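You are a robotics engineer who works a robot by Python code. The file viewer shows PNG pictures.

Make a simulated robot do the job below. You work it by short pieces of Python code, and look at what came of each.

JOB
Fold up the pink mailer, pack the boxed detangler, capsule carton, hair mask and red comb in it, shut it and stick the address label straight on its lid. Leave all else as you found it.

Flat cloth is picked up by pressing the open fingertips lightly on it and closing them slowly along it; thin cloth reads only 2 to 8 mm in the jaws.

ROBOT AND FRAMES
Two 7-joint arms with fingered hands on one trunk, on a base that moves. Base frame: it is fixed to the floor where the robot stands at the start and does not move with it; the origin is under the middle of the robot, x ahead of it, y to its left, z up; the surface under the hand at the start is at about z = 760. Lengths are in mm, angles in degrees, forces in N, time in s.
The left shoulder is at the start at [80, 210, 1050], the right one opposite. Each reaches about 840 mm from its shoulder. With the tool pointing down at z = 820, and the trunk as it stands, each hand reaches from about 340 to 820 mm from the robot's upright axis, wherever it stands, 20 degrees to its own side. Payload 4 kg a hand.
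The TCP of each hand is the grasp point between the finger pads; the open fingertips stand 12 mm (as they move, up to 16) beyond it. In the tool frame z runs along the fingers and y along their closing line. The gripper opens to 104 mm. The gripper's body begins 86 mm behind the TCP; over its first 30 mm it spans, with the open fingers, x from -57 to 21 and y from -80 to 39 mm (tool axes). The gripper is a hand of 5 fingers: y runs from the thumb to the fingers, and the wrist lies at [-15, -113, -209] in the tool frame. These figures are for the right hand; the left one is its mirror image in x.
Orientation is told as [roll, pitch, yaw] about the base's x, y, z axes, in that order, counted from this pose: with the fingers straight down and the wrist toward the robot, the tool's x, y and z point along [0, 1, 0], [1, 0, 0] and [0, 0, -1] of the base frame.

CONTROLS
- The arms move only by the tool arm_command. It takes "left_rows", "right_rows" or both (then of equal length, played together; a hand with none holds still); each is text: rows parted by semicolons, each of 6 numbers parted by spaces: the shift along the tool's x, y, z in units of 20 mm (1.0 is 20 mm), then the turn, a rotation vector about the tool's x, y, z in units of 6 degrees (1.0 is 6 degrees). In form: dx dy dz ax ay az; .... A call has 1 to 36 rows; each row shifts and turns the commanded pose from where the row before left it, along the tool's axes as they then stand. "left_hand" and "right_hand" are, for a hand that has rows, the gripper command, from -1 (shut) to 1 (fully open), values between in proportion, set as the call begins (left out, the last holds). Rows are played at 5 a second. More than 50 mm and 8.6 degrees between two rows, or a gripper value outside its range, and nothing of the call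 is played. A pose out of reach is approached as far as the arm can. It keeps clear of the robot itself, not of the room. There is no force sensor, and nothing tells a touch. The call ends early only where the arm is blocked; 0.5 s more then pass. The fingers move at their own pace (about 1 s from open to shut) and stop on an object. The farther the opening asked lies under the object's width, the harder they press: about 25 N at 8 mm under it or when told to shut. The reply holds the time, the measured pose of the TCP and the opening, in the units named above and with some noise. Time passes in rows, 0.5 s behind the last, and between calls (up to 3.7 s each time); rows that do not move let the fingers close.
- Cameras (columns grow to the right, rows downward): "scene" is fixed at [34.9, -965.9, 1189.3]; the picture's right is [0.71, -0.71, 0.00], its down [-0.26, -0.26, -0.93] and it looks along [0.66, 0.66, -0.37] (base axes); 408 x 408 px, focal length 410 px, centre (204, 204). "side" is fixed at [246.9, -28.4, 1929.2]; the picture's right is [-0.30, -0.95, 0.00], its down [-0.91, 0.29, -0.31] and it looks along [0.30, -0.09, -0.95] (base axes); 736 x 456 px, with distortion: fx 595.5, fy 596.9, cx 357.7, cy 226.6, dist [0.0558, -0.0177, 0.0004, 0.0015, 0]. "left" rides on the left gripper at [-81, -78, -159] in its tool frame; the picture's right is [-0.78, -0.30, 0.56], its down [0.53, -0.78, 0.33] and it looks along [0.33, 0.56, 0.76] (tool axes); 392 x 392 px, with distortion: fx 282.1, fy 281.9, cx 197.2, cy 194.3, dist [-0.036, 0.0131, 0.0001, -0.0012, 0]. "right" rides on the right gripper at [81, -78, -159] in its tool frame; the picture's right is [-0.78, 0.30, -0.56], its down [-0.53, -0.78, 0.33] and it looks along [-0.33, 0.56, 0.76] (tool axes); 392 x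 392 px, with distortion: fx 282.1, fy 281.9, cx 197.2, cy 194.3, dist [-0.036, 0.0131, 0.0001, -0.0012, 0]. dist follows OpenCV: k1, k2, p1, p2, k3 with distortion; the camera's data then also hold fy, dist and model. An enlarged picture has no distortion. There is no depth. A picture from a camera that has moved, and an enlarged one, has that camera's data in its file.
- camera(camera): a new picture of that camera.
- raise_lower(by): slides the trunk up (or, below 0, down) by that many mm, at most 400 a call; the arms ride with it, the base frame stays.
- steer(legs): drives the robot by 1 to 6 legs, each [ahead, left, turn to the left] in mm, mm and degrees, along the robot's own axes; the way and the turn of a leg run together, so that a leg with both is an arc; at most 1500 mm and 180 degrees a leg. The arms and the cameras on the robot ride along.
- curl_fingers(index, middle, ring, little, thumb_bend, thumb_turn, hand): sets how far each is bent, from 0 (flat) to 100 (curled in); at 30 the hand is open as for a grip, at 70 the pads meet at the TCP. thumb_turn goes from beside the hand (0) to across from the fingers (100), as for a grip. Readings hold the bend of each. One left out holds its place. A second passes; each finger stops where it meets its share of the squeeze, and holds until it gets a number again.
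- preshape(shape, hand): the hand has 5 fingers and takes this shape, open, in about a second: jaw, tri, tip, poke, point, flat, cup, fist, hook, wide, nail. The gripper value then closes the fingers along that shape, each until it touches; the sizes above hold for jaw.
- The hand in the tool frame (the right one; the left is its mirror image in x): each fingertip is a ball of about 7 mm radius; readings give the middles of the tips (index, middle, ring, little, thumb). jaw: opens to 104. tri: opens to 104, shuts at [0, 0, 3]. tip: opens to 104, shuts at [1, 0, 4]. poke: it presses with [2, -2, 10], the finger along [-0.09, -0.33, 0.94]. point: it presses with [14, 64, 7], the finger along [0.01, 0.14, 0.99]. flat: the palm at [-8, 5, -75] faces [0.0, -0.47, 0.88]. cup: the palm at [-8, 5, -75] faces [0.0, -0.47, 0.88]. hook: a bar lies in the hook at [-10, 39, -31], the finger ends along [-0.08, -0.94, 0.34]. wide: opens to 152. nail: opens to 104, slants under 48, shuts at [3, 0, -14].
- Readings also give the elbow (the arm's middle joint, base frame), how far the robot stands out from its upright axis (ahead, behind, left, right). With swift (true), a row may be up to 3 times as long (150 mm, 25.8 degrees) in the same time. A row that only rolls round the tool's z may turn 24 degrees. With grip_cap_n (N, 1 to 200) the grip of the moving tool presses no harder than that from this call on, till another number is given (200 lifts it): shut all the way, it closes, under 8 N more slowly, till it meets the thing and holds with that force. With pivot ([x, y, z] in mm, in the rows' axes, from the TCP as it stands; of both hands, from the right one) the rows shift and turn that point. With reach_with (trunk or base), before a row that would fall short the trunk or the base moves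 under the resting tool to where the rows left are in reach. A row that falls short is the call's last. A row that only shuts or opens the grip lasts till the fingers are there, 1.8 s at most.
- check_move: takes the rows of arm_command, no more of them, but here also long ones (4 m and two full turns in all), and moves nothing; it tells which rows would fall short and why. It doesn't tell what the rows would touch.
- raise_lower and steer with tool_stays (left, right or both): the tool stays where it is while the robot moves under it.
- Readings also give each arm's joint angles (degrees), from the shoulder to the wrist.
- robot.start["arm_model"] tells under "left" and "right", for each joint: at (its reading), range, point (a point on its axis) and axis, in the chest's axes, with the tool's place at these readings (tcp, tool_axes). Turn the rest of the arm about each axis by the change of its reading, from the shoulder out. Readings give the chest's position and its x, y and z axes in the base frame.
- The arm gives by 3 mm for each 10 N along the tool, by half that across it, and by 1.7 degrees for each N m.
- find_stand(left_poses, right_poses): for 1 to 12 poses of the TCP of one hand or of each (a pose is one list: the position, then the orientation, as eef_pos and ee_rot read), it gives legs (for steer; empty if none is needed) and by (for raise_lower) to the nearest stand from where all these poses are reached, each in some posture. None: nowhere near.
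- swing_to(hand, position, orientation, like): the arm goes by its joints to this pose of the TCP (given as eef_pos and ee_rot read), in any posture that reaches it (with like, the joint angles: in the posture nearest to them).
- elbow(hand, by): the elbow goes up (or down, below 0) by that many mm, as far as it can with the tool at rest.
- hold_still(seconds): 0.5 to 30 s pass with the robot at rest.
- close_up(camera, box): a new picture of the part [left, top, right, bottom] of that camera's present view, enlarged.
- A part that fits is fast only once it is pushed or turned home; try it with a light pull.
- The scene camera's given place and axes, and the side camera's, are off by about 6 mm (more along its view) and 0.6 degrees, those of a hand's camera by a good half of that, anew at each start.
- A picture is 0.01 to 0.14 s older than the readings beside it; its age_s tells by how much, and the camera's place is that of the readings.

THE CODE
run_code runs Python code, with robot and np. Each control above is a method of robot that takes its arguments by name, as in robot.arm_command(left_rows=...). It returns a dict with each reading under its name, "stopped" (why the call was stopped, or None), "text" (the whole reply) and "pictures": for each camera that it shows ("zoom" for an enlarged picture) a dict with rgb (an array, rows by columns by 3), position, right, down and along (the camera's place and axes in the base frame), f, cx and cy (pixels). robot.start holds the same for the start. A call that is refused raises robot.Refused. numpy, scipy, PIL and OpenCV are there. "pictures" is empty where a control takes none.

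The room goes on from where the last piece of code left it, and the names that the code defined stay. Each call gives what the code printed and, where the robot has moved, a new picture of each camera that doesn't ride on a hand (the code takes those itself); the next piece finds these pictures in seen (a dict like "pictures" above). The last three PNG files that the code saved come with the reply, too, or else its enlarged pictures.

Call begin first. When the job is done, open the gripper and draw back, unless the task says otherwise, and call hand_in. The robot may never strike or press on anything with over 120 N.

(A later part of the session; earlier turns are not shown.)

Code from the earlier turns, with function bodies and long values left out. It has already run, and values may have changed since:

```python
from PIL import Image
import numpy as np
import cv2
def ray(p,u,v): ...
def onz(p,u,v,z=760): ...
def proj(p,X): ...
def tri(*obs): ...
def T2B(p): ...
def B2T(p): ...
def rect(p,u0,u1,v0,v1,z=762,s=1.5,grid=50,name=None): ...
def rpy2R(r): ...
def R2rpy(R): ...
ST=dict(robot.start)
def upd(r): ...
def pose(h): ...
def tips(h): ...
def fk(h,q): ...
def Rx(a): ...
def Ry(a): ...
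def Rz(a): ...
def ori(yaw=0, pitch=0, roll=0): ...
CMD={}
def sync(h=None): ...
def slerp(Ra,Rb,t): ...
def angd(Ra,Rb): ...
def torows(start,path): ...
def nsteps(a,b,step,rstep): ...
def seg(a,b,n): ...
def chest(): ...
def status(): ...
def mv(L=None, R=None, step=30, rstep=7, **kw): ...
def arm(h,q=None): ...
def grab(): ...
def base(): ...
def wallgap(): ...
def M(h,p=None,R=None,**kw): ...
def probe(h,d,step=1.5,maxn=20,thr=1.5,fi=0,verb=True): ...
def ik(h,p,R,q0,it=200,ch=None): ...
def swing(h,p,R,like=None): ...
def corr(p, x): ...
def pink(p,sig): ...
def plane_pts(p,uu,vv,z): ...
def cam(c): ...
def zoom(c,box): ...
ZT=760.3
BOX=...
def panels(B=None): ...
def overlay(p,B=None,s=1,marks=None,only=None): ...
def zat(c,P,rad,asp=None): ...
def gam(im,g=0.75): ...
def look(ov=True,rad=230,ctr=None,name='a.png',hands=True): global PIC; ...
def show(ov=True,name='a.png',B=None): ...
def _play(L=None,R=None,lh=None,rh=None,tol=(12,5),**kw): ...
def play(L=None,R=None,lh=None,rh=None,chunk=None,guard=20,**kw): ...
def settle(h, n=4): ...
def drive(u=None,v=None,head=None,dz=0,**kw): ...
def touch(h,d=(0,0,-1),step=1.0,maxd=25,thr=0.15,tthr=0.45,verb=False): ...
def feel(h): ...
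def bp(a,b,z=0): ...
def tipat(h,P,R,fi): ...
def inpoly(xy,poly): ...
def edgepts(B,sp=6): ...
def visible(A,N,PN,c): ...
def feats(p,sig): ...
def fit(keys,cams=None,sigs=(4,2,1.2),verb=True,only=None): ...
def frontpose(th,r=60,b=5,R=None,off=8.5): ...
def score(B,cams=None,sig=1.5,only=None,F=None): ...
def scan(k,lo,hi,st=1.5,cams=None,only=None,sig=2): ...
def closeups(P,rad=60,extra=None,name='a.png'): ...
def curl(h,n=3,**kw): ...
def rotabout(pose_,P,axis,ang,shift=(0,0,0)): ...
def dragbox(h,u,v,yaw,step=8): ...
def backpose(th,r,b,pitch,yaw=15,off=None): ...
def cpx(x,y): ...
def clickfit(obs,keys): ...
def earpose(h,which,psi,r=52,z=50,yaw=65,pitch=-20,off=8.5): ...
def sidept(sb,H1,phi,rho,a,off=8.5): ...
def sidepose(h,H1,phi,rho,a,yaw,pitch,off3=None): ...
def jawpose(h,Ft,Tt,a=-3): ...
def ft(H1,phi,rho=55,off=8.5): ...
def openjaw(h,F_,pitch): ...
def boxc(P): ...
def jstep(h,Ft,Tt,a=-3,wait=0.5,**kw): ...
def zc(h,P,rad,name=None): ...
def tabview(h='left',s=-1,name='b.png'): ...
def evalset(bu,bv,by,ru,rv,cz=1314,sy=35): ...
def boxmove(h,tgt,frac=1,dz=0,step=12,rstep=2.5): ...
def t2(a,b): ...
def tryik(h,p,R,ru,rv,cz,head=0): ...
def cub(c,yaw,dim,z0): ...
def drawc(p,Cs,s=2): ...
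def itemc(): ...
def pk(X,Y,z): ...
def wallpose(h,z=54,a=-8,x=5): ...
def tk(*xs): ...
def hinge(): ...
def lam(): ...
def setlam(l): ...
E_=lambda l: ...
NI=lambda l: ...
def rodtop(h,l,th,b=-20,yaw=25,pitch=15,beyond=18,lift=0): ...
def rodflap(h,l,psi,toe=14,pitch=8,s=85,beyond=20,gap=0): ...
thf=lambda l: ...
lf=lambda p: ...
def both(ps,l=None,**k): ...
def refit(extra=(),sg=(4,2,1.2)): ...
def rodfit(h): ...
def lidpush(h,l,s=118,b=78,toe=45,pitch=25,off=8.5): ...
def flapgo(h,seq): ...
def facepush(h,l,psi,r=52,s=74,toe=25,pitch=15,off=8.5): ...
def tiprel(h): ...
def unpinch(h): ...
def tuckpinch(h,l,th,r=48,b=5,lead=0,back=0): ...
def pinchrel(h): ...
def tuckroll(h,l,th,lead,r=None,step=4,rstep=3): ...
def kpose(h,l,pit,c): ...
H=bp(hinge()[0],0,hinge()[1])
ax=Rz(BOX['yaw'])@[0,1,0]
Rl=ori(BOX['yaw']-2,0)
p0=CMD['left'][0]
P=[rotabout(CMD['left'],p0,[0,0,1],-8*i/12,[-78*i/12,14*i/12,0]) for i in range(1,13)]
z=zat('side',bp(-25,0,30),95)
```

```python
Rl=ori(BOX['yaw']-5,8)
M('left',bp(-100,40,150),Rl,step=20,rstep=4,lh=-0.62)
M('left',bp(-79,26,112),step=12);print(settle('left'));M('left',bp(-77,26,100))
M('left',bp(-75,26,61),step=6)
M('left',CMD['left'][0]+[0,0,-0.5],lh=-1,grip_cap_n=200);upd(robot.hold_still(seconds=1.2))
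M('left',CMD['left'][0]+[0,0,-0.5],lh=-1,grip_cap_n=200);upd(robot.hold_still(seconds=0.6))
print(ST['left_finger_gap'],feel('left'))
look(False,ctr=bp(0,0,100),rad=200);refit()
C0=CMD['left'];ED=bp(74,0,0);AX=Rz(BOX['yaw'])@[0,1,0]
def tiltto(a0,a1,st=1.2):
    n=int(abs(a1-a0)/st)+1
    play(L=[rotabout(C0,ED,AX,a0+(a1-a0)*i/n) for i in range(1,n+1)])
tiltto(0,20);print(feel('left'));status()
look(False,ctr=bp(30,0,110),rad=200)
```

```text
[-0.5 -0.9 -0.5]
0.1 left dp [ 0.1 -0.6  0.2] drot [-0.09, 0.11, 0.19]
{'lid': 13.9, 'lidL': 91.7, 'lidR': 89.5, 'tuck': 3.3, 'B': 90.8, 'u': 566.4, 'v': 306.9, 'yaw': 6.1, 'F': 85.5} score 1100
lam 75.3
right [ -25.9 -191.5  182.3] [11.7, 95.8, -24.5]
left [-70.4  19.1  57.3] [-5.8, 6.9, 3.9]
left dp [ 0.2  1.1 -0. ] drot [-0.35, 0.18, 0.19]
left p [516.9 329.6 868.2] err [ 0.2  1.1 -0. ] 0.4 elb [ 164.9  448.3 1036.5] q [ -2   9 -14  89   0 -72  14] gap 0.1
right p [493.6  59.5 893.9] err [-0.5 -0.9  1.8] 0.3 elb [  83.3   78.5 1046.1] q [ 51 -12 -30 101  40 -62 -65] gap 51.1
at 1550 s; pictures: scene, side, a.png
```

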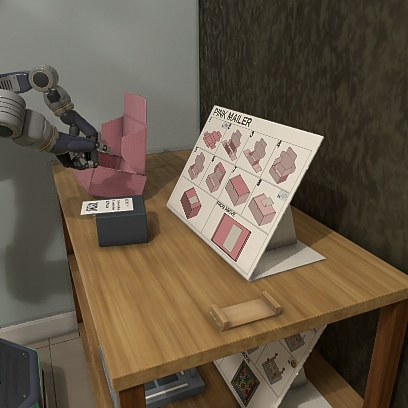

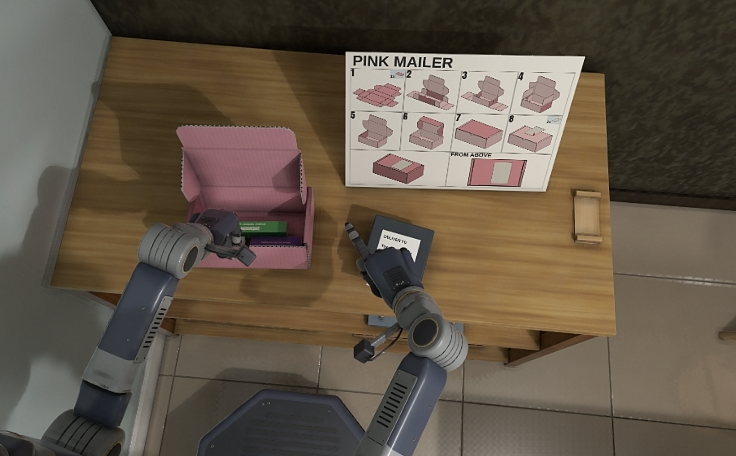

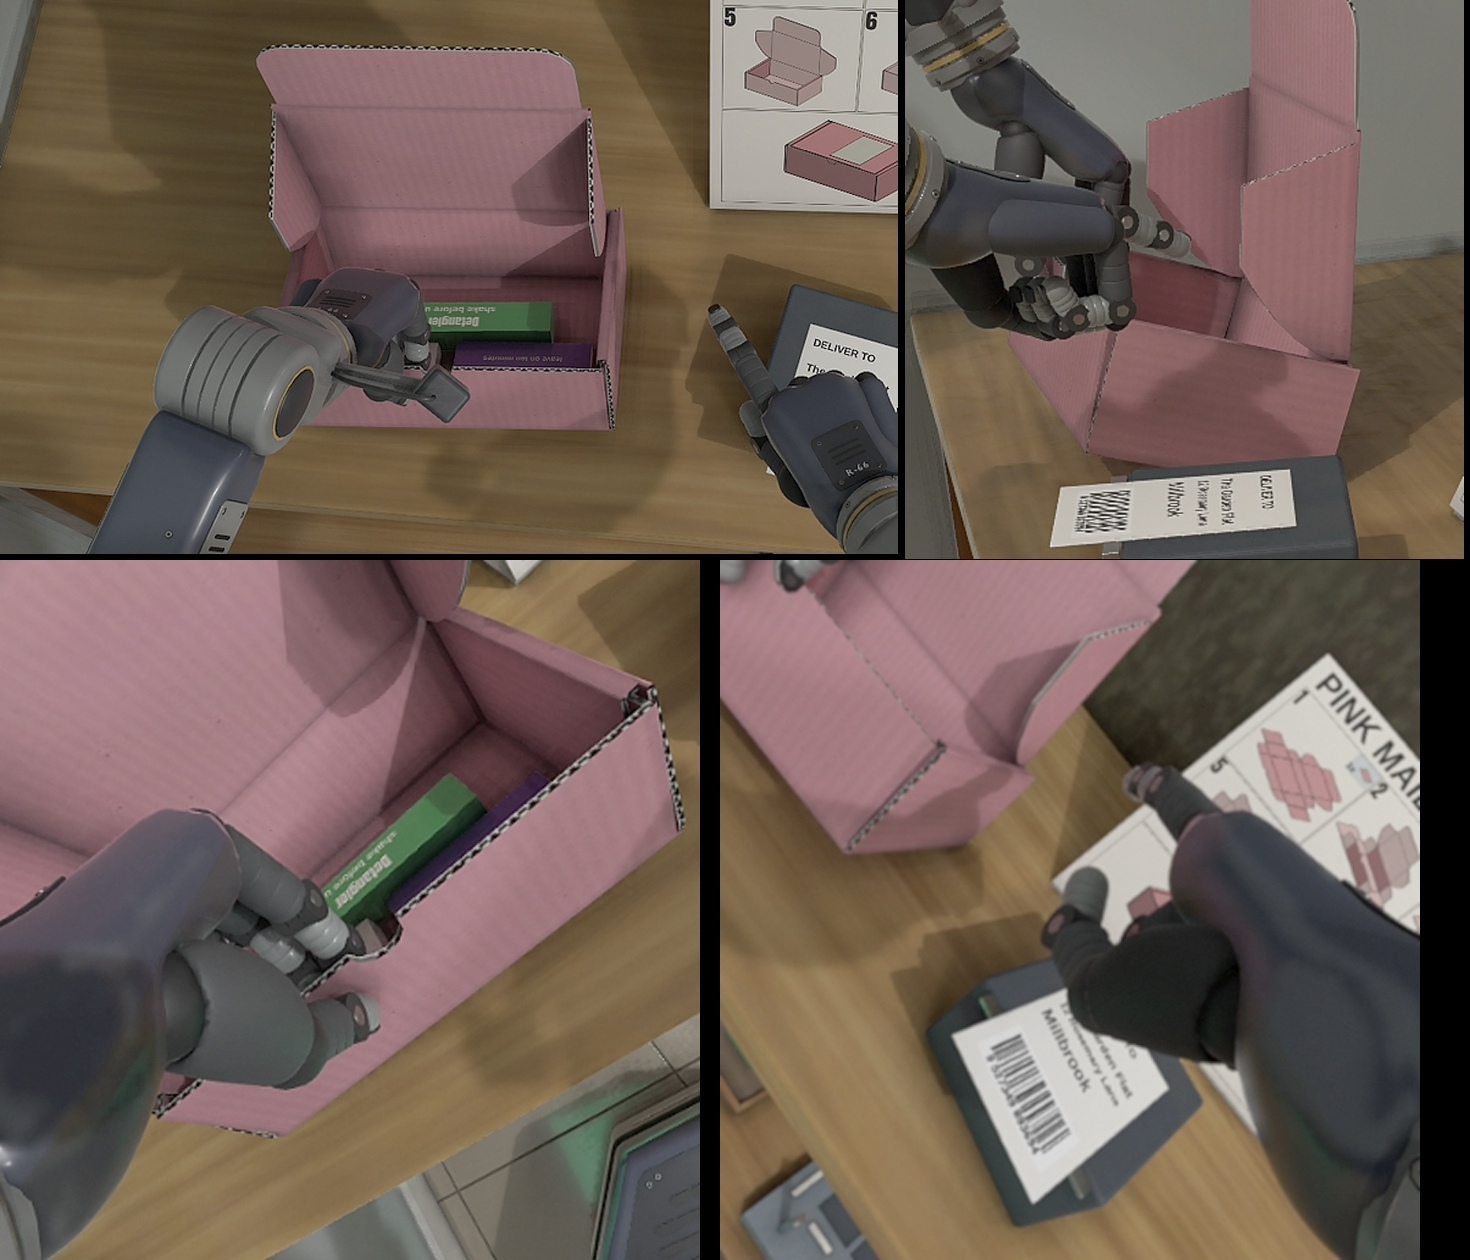

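```python
ims=[];a=20
for a1 in (26,31,36):
    tiltto(a,a1);a=a1;upd(robot.hold_still(seconds=0.6))
    ims.append(cv2.resize(gam(cam('left')['rgb']),(480,480),interpolation=cv2.INTER_CUBIC))
Image.fromarray(np.hstack(ims)).save('b.png');status()
look(False,ctr=bp(30,0,110),rad=200)
```

```text
left p [550.8 332.3 896.6] err [-0.2  0.1 -0.8] 0.4 elb [ 262.3  443.2 1060. ] q [ -2  28 -11  72  10 -90  12] gap 0.1
right p [493.4  59.6 893.9] err [-0.6 -0.8  1.8] 0.3 elb [  84.7   76.5 1042.2] q [ 51 -12 -29 101  40 -62 -65] gap 51.1
at 1556 s; pictures: scene, side, b.png, a.png
```

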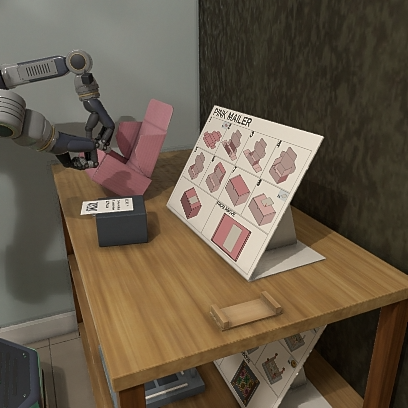

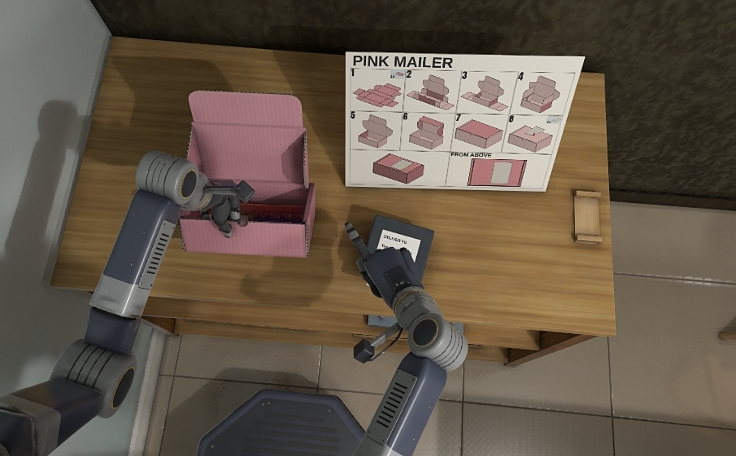

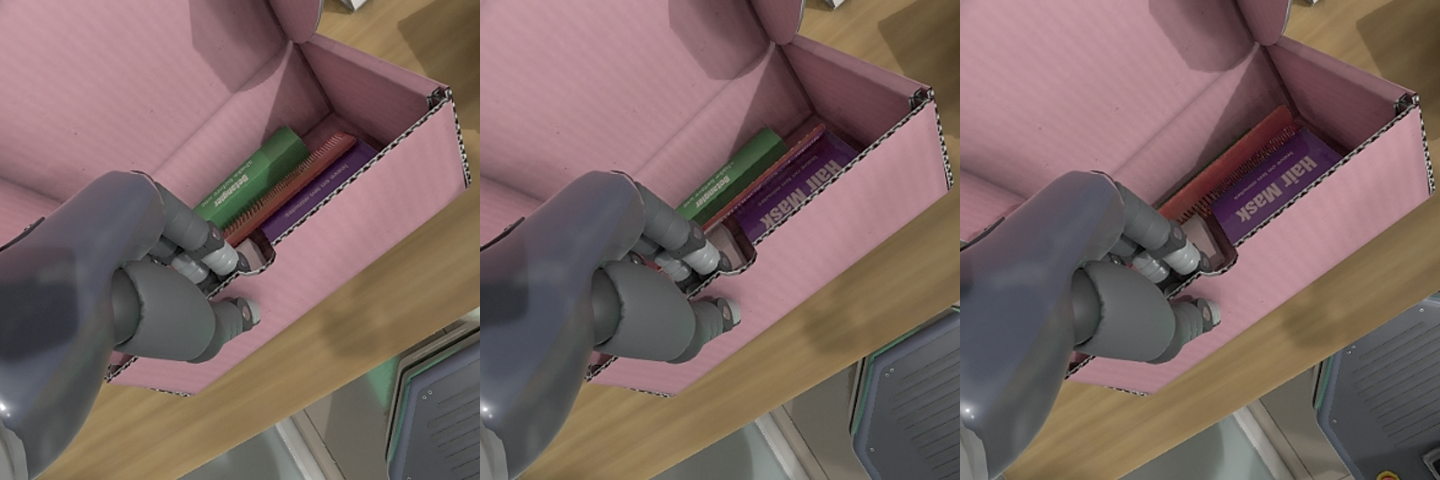

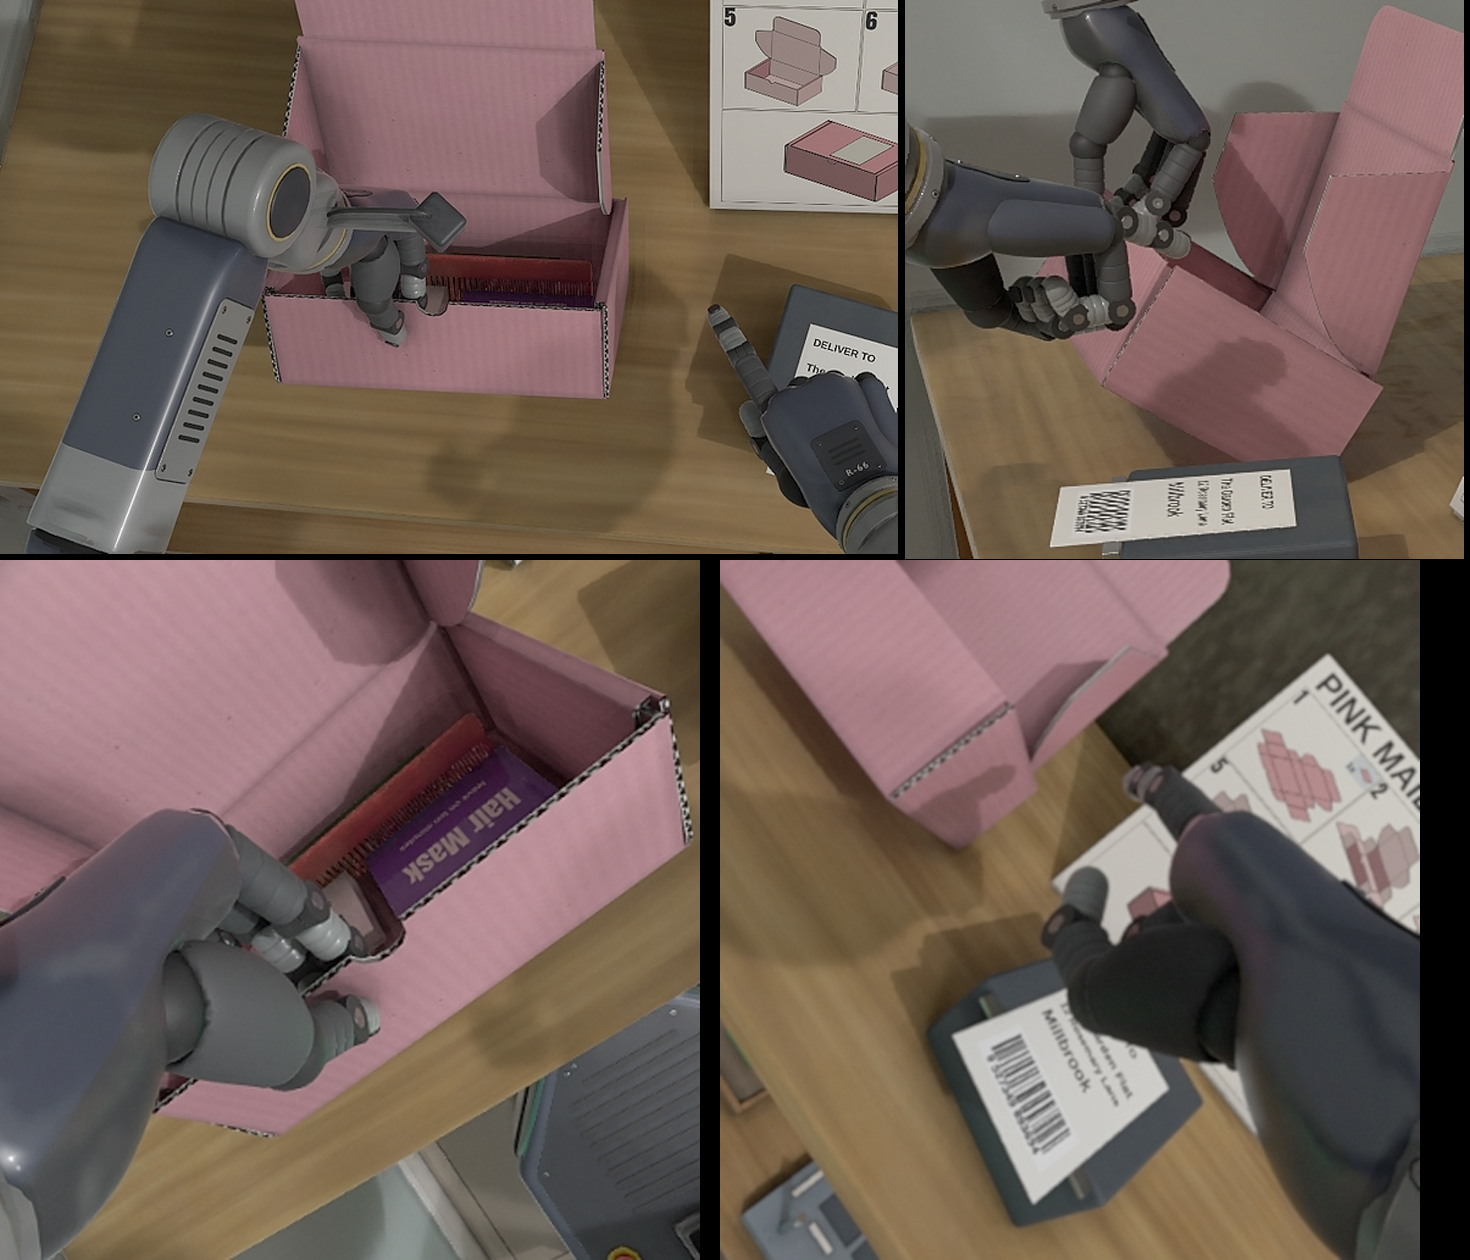

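```python
tiltto(36,0.0,st=1.5);print(feel('left'))
look(False,ctr=bp(0,0,100),rad=200);refit();show(True)
z=zat('side',bp(0,0,30),100);Image.fromarray(cv2.resize(gam(z['rgb']),None,fx=1.6,fy=1.6,interpolation=cv2.INTER_CUBIC)).save('b.png')
```

```text
left dp [ 1.  -1.2  0.3] drot [0.14, 0.49, 0.01]
{'lid': 12.5, 'lidL': 91.8, 'lidR': 86.5, 'tuck': 3.3, 'B': 90.7, 'u': 562.1, 'v': 301.0, 'yaw': 2.1, 'F': 88.5} score 1049
lam 76.7
right [  -7.8 -187.1  182.4] [11.7, 95.8, -24.5]
left [-67.8  19.2  57.3] [-6.0, 5.4, 3.7]
at 1563 s; pictures: scene, side, a.png, b.png
```

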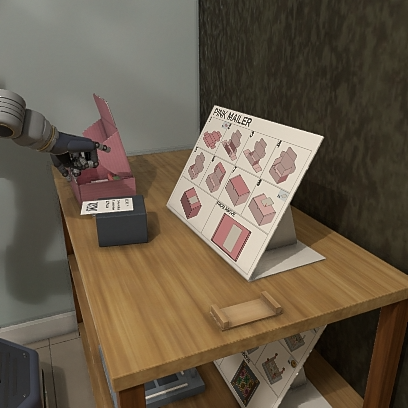

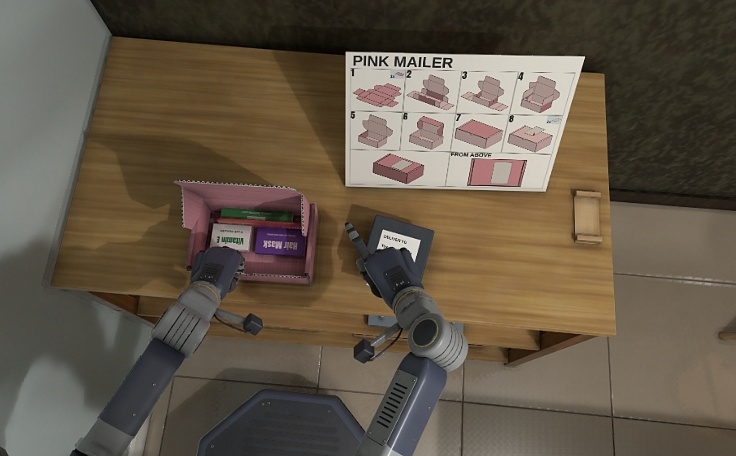

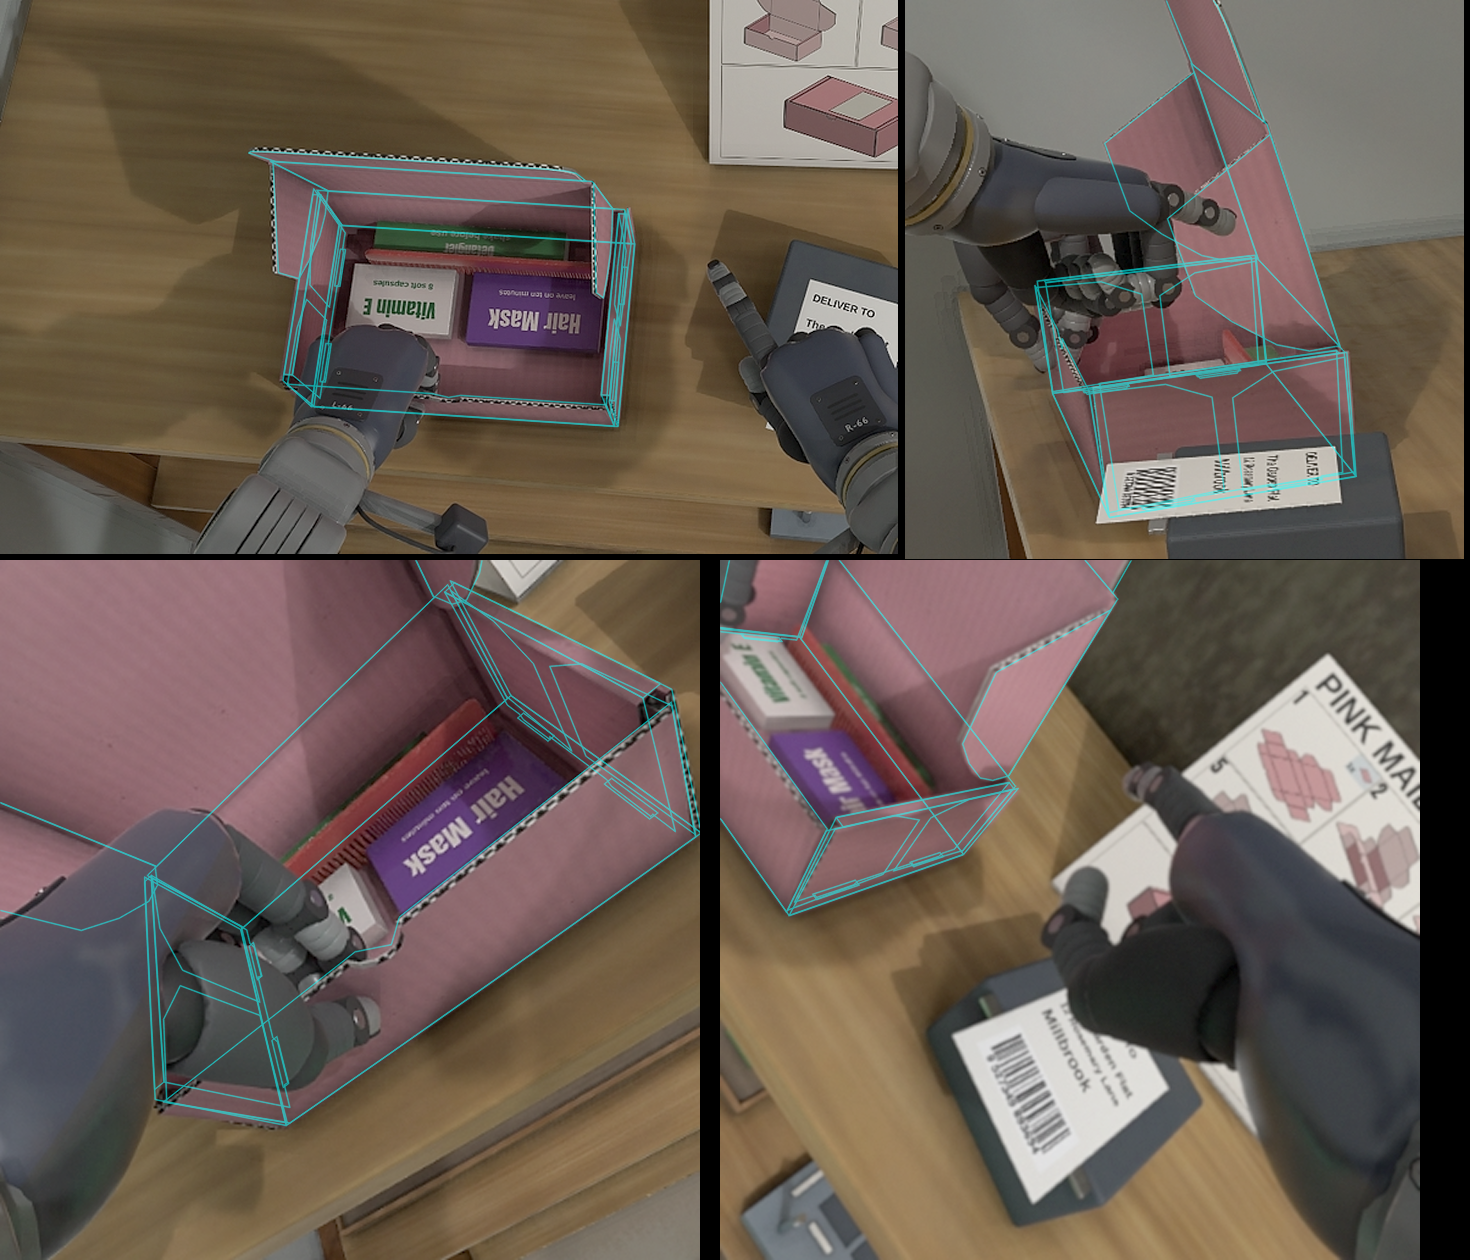

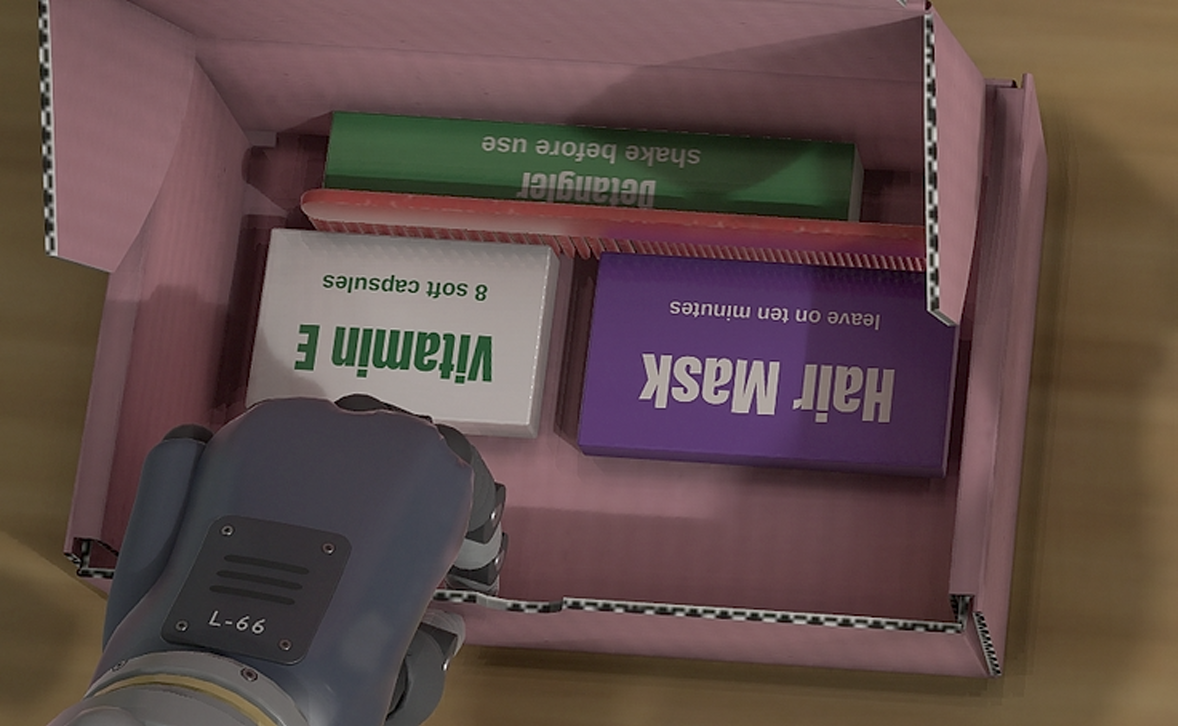

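```python
def zp(zp_,X,Y,zz,s=1.6): return np.round(boxc(B2T(onz(zp_,(X+.5)/s-.5,(Y+.5)/s-.5,ZT+zz))),1)
for zz in (38,45): print('comb L',zp(z,302,203,zz))
for zz in (14,20): print('mask',zp(z,600,253,zz),zp(z,580,447,zz),zp(z,945,467,zz),zp(z,953,330,zz))
print('caps',zp(z,272,229,22),zp(z,556,247,22),zp(z,530,430,22))
print('comb right top', [pk(482,706,zz) for zz in (38,45)], 'mask', [pk(500,742,zz) for zz in (14,20)])
zl=zc('left',bp(20,-90,30),55);Image.fromarray(cv2.resize(gam(zl['rgb']),None,fx=2,fy=2,interpolation=cv2.INTER_CUBIC)).save('c.png')
```

```text
comb L [37.8 81.2 38. ]
comb L [35.6 79.3 45. ]
mask [36.6  3.4 14. ] [-19.1   2.2  14. ] [-18.2 -97.6  14. ] [ 20.9 -96.1  14. ]
mask [34.7  2.2 20. ] [-20.8   1.1  20. ] [-19.8 -98.2  20. ] [ 19.1 -96.8  20. ]
caps [35.  92.6 22. ] [35.  14.1 22. ] [-17.4  14.8  22. ]
comb right top [array([ 34.8, -90.4,  38. ]), array([ 25.6, -88.4,  45. ])] mask [array([ 32.2, -88.5,  14. ]), array([ 25.4, -87.1,  20. ])]
at 1563 s; pictures: c.png
```

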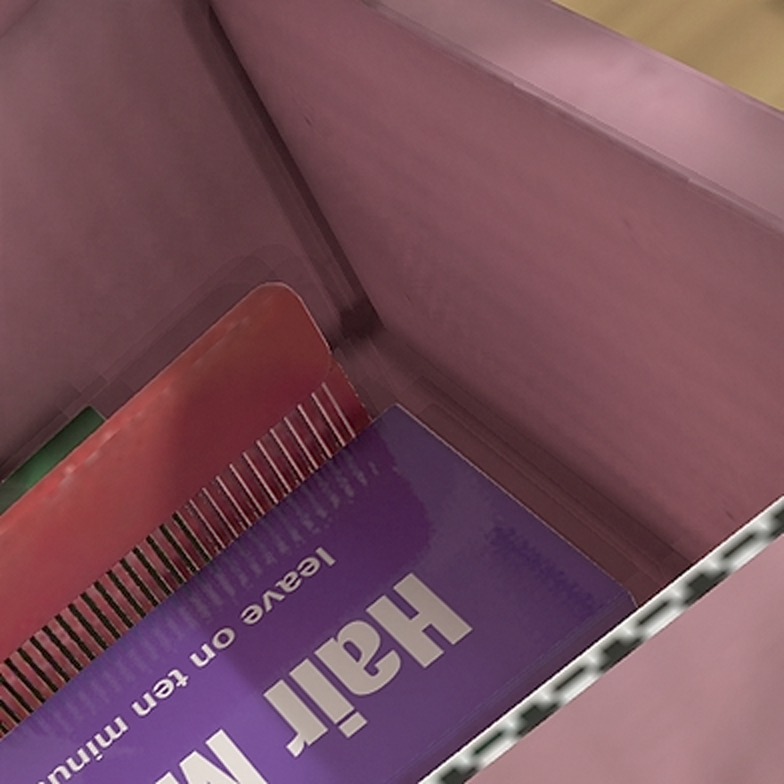

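```python
M('left',CMD['left'][0]+[0,0,-1.5])
kw=dict(s=172,b=62,toe=42,pitch=5)
t0=lidpush('right',70,**kw);b,hd=base();cz=ST['chest position'][2]
print(tryik('right',*t0,b[0],b[1],cz),tryik('right',*lidpush('right',130,**kw),b[0],b[1],cz))
M('right',t0[0]+[-25,-70,15],t0[1],step=20,rstep=5);M('right',t0[0]+[-12,0,5],step=14);M('right',*t0,step=8)
play(R=[lidpush('right',l,**kw) for l in np.arange(73,106,2.5)])
setlam(104)
look(False,ctr=bp(50,0,130),rad=220);refit();show(True,name='b.png');print(feel('right'),feel('left'))
```

```text
([-36, 9, 31, 104, 22, -78, -39], np.float64(0.0)) ([-22, 40, 32, 60, 13, -69, -54], np.float64(0.0))
{'lid': -17.2, 'lidL': 90.6, 'lidR': 88.6, 'tuck': 1.4, 'B': 90.8, 'u': 561.9, 'v': 301.4, 'yaw': 2.2, 'F': 85.7} score 1134
lam 106.4
right [114.1 -58.8 260. ] [10.5, 104.3, -34.4]
left [-67.8  18.6  56.6] [-6.6, 5.2, 4.2]
right dp [-1.3 -0.5  2.2] drot [-0.21, -0.21, 0.18] left dp [ 1.  -0.9  1.6] drot [0.14, 0.49, -0.09]
at 1571 s; pictures: scene, side, a.png, b.png
```

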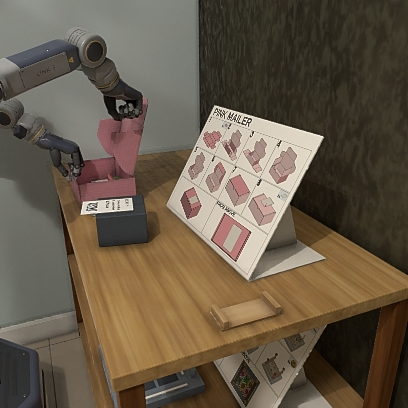

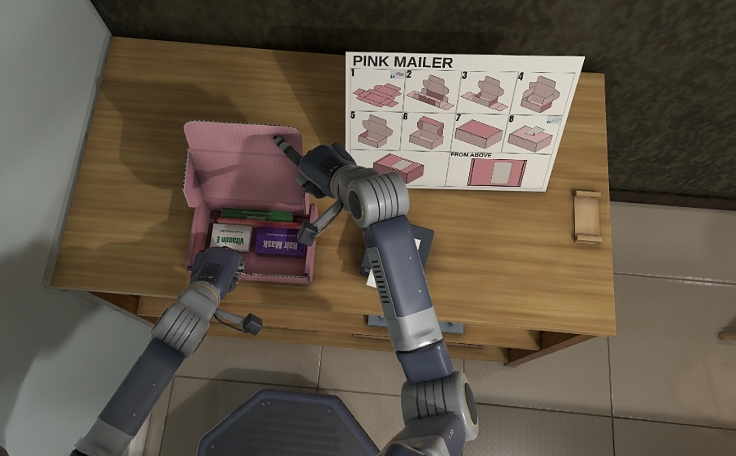

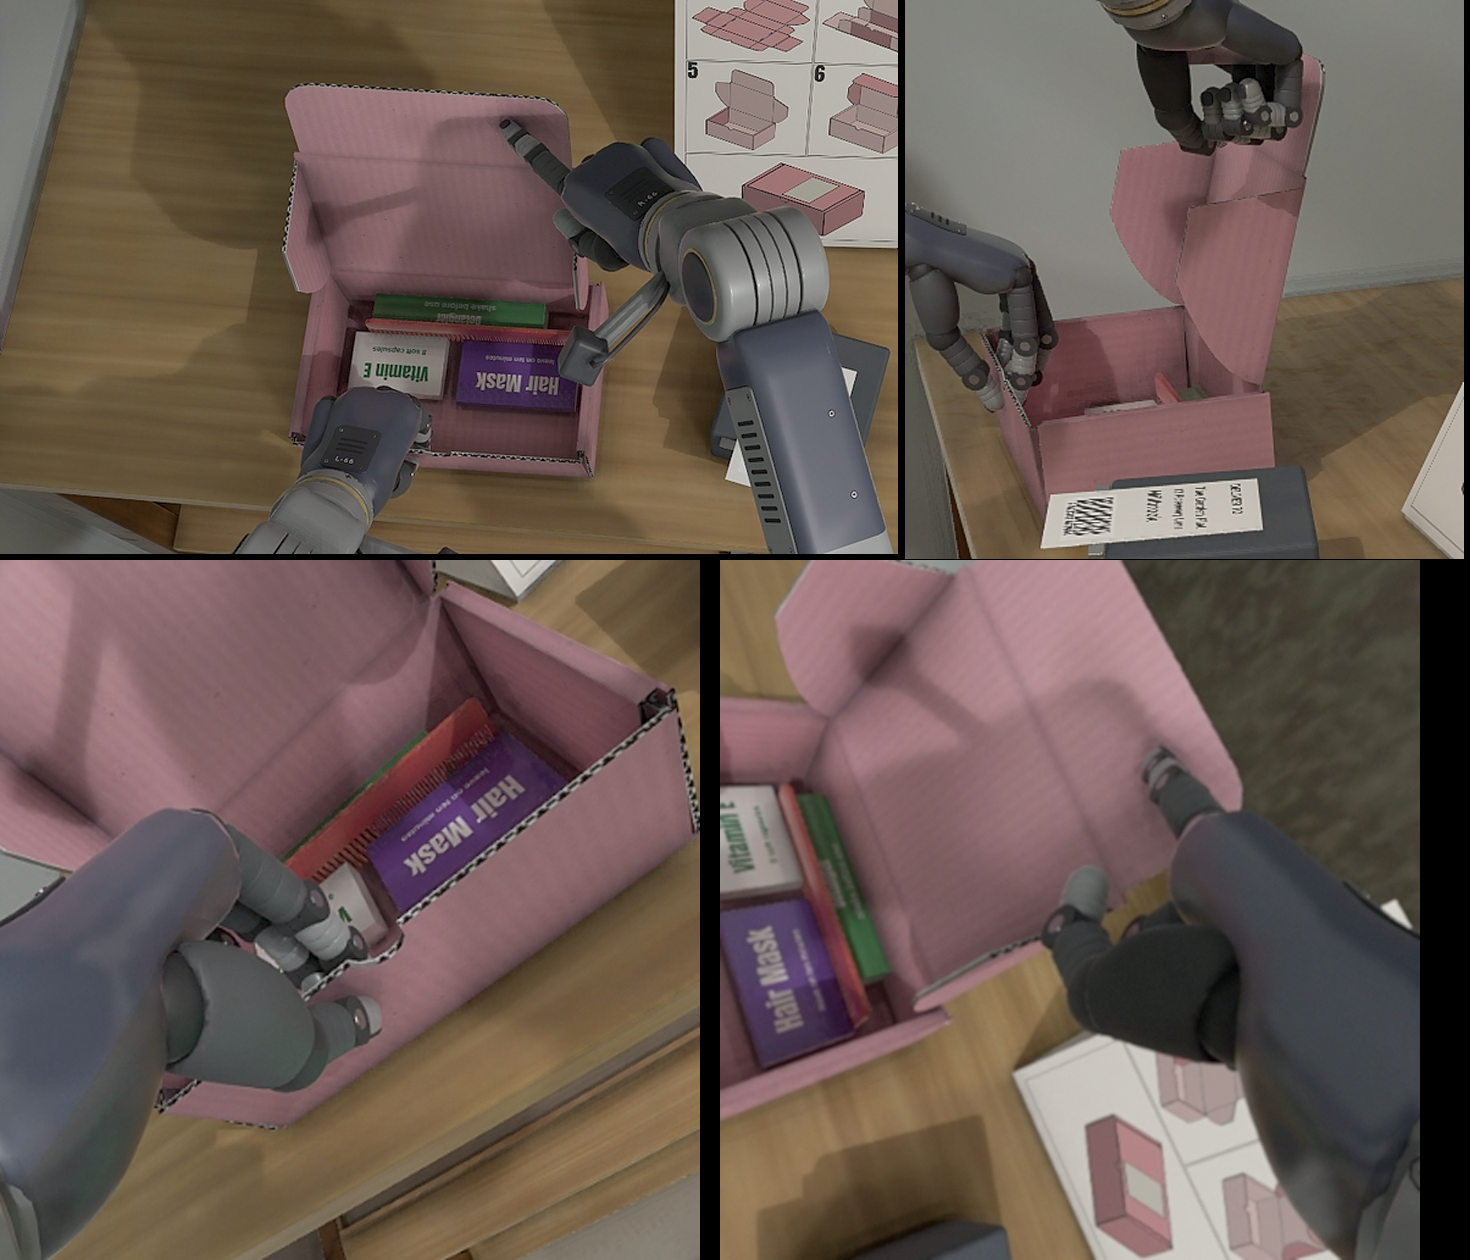

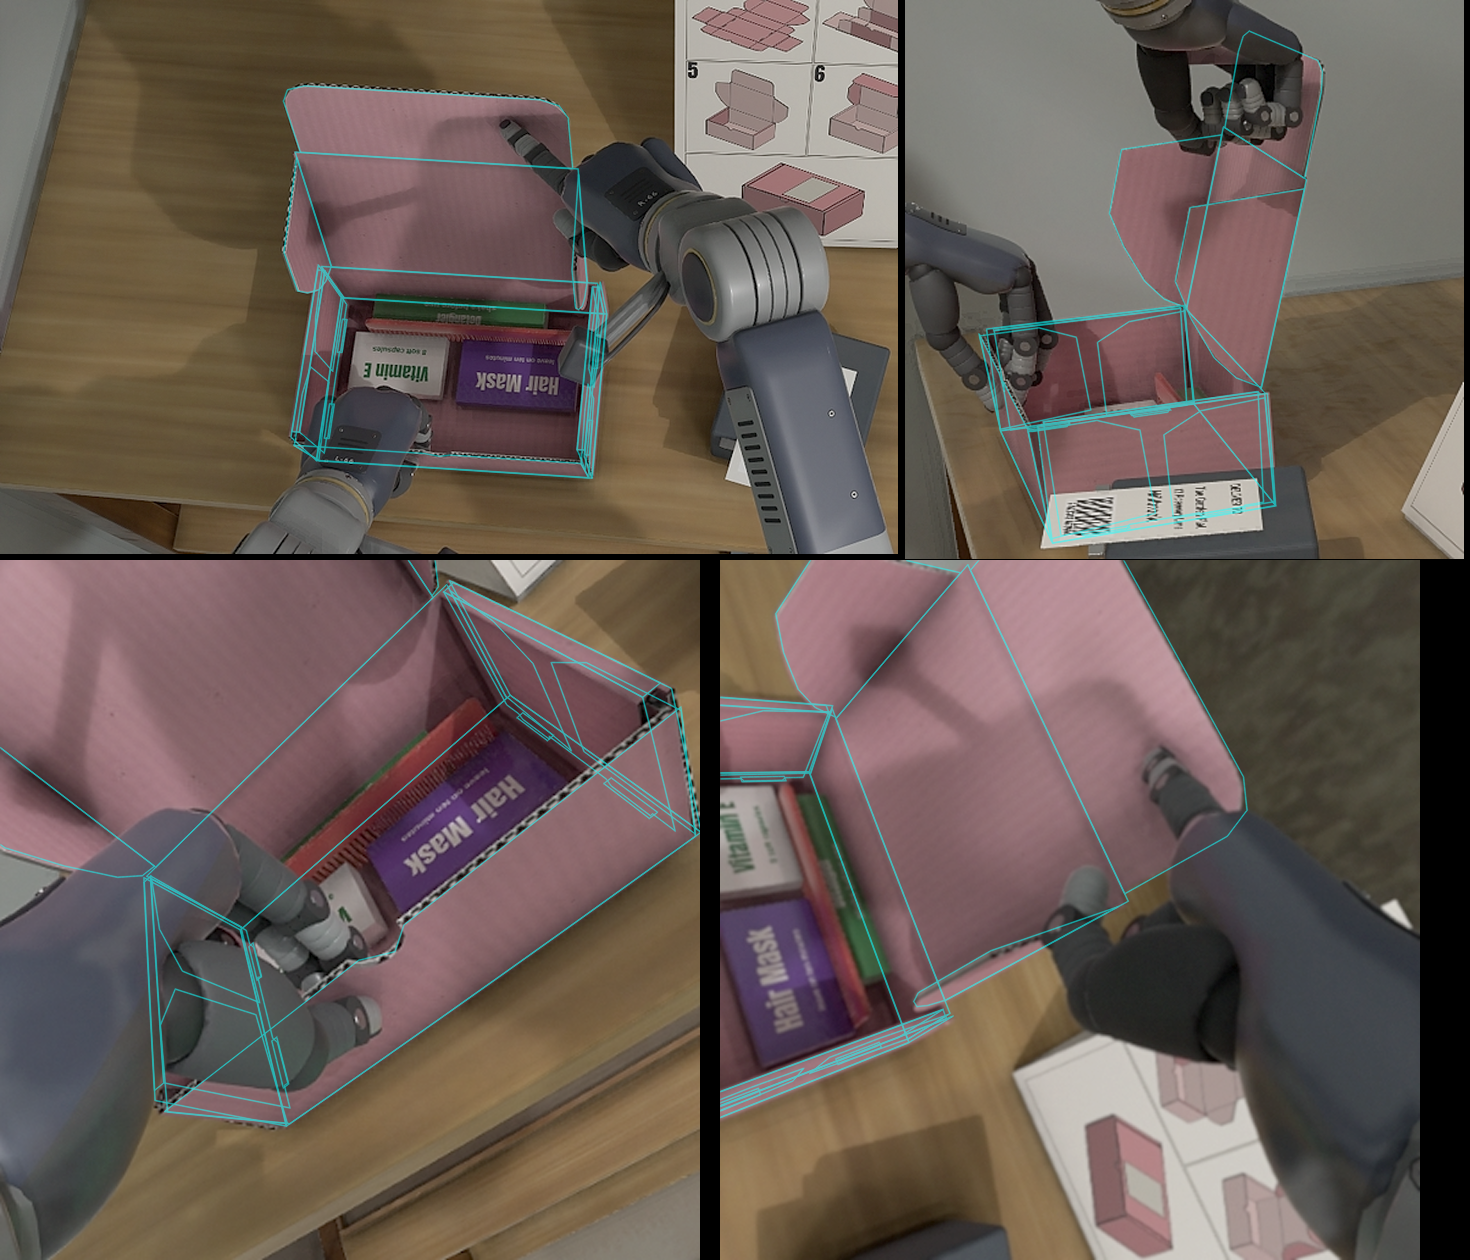

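```python
kw=dict(s=178,b=62,toe=42,pitch=3)
play(R=[lidpush('right',l,**kw) for l in np.arange(106,121,2.0)])
upd(robot.hold_still(seconds=0.5))
play(R=[lidpush('right',l,**kw) for l in np.arange(116,78,-4.0)])
M('right',CMD['right'][0]+[-50,-90,0],step=20)
upd(robot.hold_still(seconds=0.8))
setlam(95);BOX['tuck']=3
look(False,ctr=bp(30,0,130),rad=220);scan('lid',-25,10,only=['lid']);refit();show(True)
```

```text
lid [(-13.0, 117)]
{'lid': -5.8, 'lidL': 90.5, 'lidR': 89.9, 'tuck': 0.7, 'B': 86.9, 'u': 562.5, 'v': 301.2, 'yaw': 2.4, 'F': 87.9} score 1302
lam 98.9
right [ -24.5 -149.8  255.3] [11.7, 95.4, -25.0]
left [-68.3  19.3  56.5] [-6.6, 5.2, 4.2]
at 1579 s; pictures: scene, side, a.png
```

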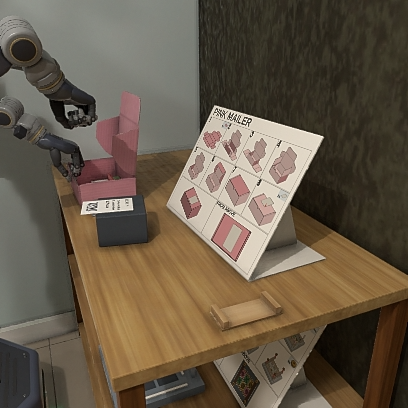

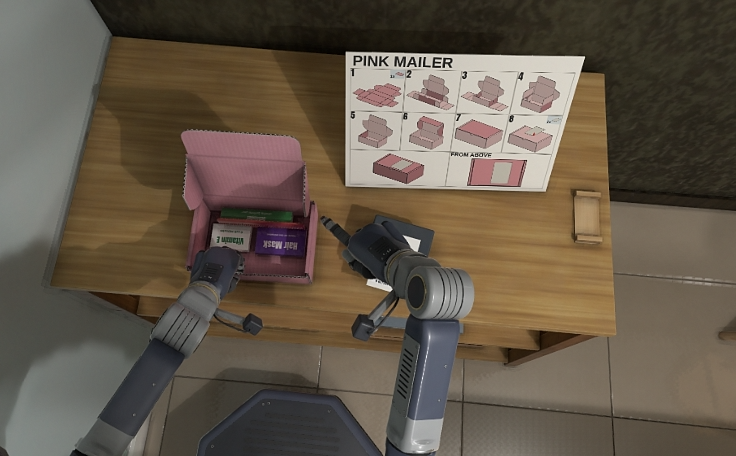

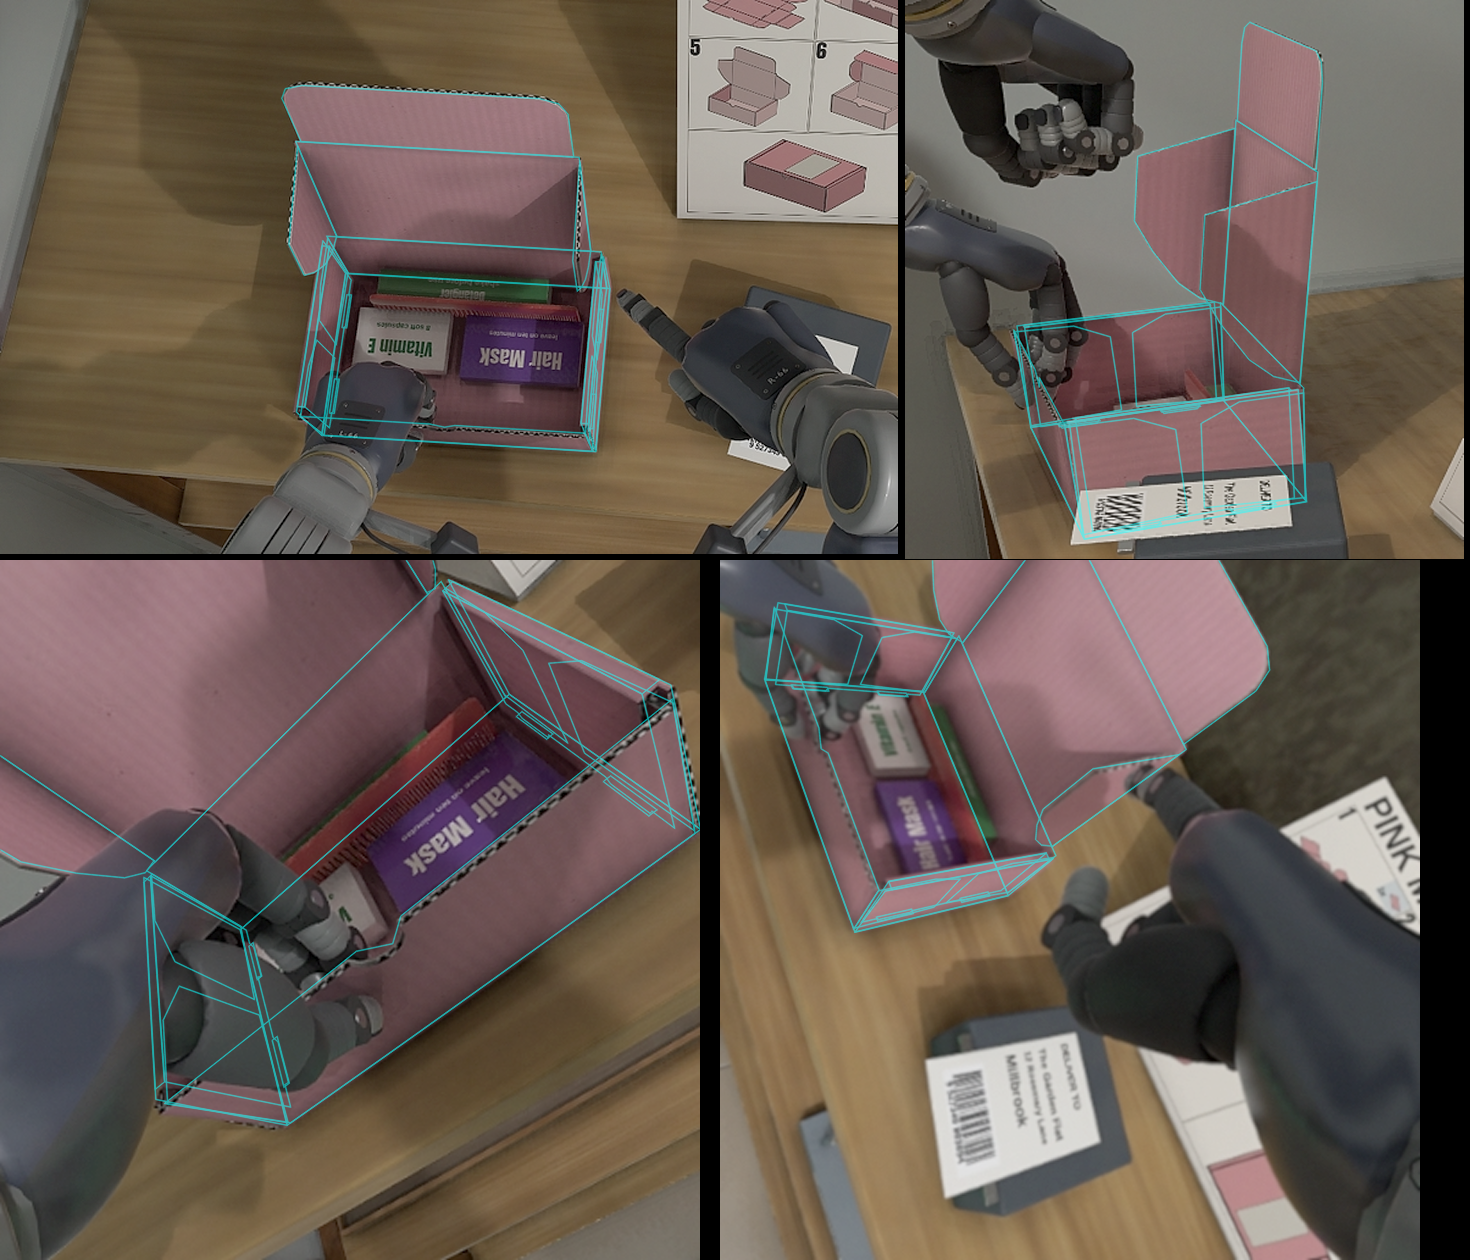

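```python
M('right',CMD['right'][0]+[0,-55,-30],step=20)
M('left',CMD['left'][0]+[0,0,1.5],lh=-0.62);upd(robot.hold_still(seconds=1.0))
M('left',CMD['left'][0]+[0,0,45],step=6)
look(False,ctr=bp(30,0,130),rad=220);refit()
def tuckpinch(h,l,th,r=48,b=5,lead=0,back=0,bias=6):
    q=hinge()+139*E_(l)+r*E_(l-th);R=ori(BOX['yaw'],90-(l-th)+lead)
    R=R@Rz(bias if h=='left' else -bias)
    return (bp(q[0],b,q[1])-R@np.array([0,-2,3.5+back]),R)
l0=lam();th0=BOX['tuck']
pre=tuckpinch('left',l0,th0,lead=18,back=62)
M('left',bp(-70,15,250),ori(BOX['yaw']-6,10),step=25,rstep=5,lh=-0.15)
M('left',bp(-20,8,338),pre[1],step=25,rstep=5)
M('left',pre[0]+[0,0,10],pre[1],step=20);M('left',*pre,step=10)
M('left',*tuckpinch('left',l0,th0,lead=12,back=25),step=8,rstep=3)
M('left',*tuckpinch('left',l0,th0,lead=3,back=2),step=6,rstep=3)
print(settle('left'));M('left',*tuckpinch('left',l0,th0,lead=3),step=6,rstep=3)
M('left',CMD['left'][0]+[0,0,-0.3],lh=-0.7)
M('left',CMD['left'][0]+[0,0,-0.3],lh=-1,grip_cap_n=200);upd(robot.hold_still(seconds=1.2))
M('left',CMD['left'][0]+[0,0,-0.3],lh=-1,grip_cap_n=200);upd(robot.hold_still(seconds=0.6))
status()
look(False,ctr=bp(30,0,170),rad=220);refit();show(True);print(pinchrel('left'))
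Pn=panels(BOX)['tuck'];p,R=pose('left');print([ (R.T@(x-p)).round(1) for x in Pn[[0,-1]]])
```

```text
{'lid': -5.4, 'lidL': 92.9, 'lidR': 89.0, 'tuck': 0.8, 'B': 86.7, 'u': 561.9, 'v': 301.6, 'yaw': 2.3, 'F': 87.9} score 1319
lam 98.7
right [ -26.4 -206.5  225.1] [11.7, 95.4, -25.0]
left [-57.7  17.4 101.2] [-6.0, 17.2, 4.2]
[ 0.6 -1.8 -1.9]
left p [ 667.3  311.7 1027.7] err [-1.4  1.   0.4] 0.4 elb [ 323.1  426.1 1100.7] q [ -7  42 -12  75   1 -84  14] gap 0.0
right p [484.5  20.3 955.5] err [-2.4 -0.9  1.6] 0.2 elb [ 143.1    4.3 1032.9] q [ 52   7 -33 105  38 -89 -55] gap 50.8
{'lid': -5.2, 'lidL': 91.3, 'lidR': 89.6, 'tuck': 0.1, 'B': 86.7, 'u': 562.9, 'v': 295.0, 'yaw': 5.6, 'F': 88.3} score 1369
lam 98.4
right [ -38.5 -198.   225.3] [11.7, 95.4, -25.0]
left [110.7   0.2 262.5] [-5.3, 6.5, 4.4]
{'r': np.float64(47.4), 'n': np.float64(-1.0), 'b': np.float64(6.5), 'lead': np.float64(3.5)}
[array([-106.4,   14.1,   50.2]), array([ 91.7, -19.5,  51.3])]
at 1600 s; pictures: scene, side, a.png
```

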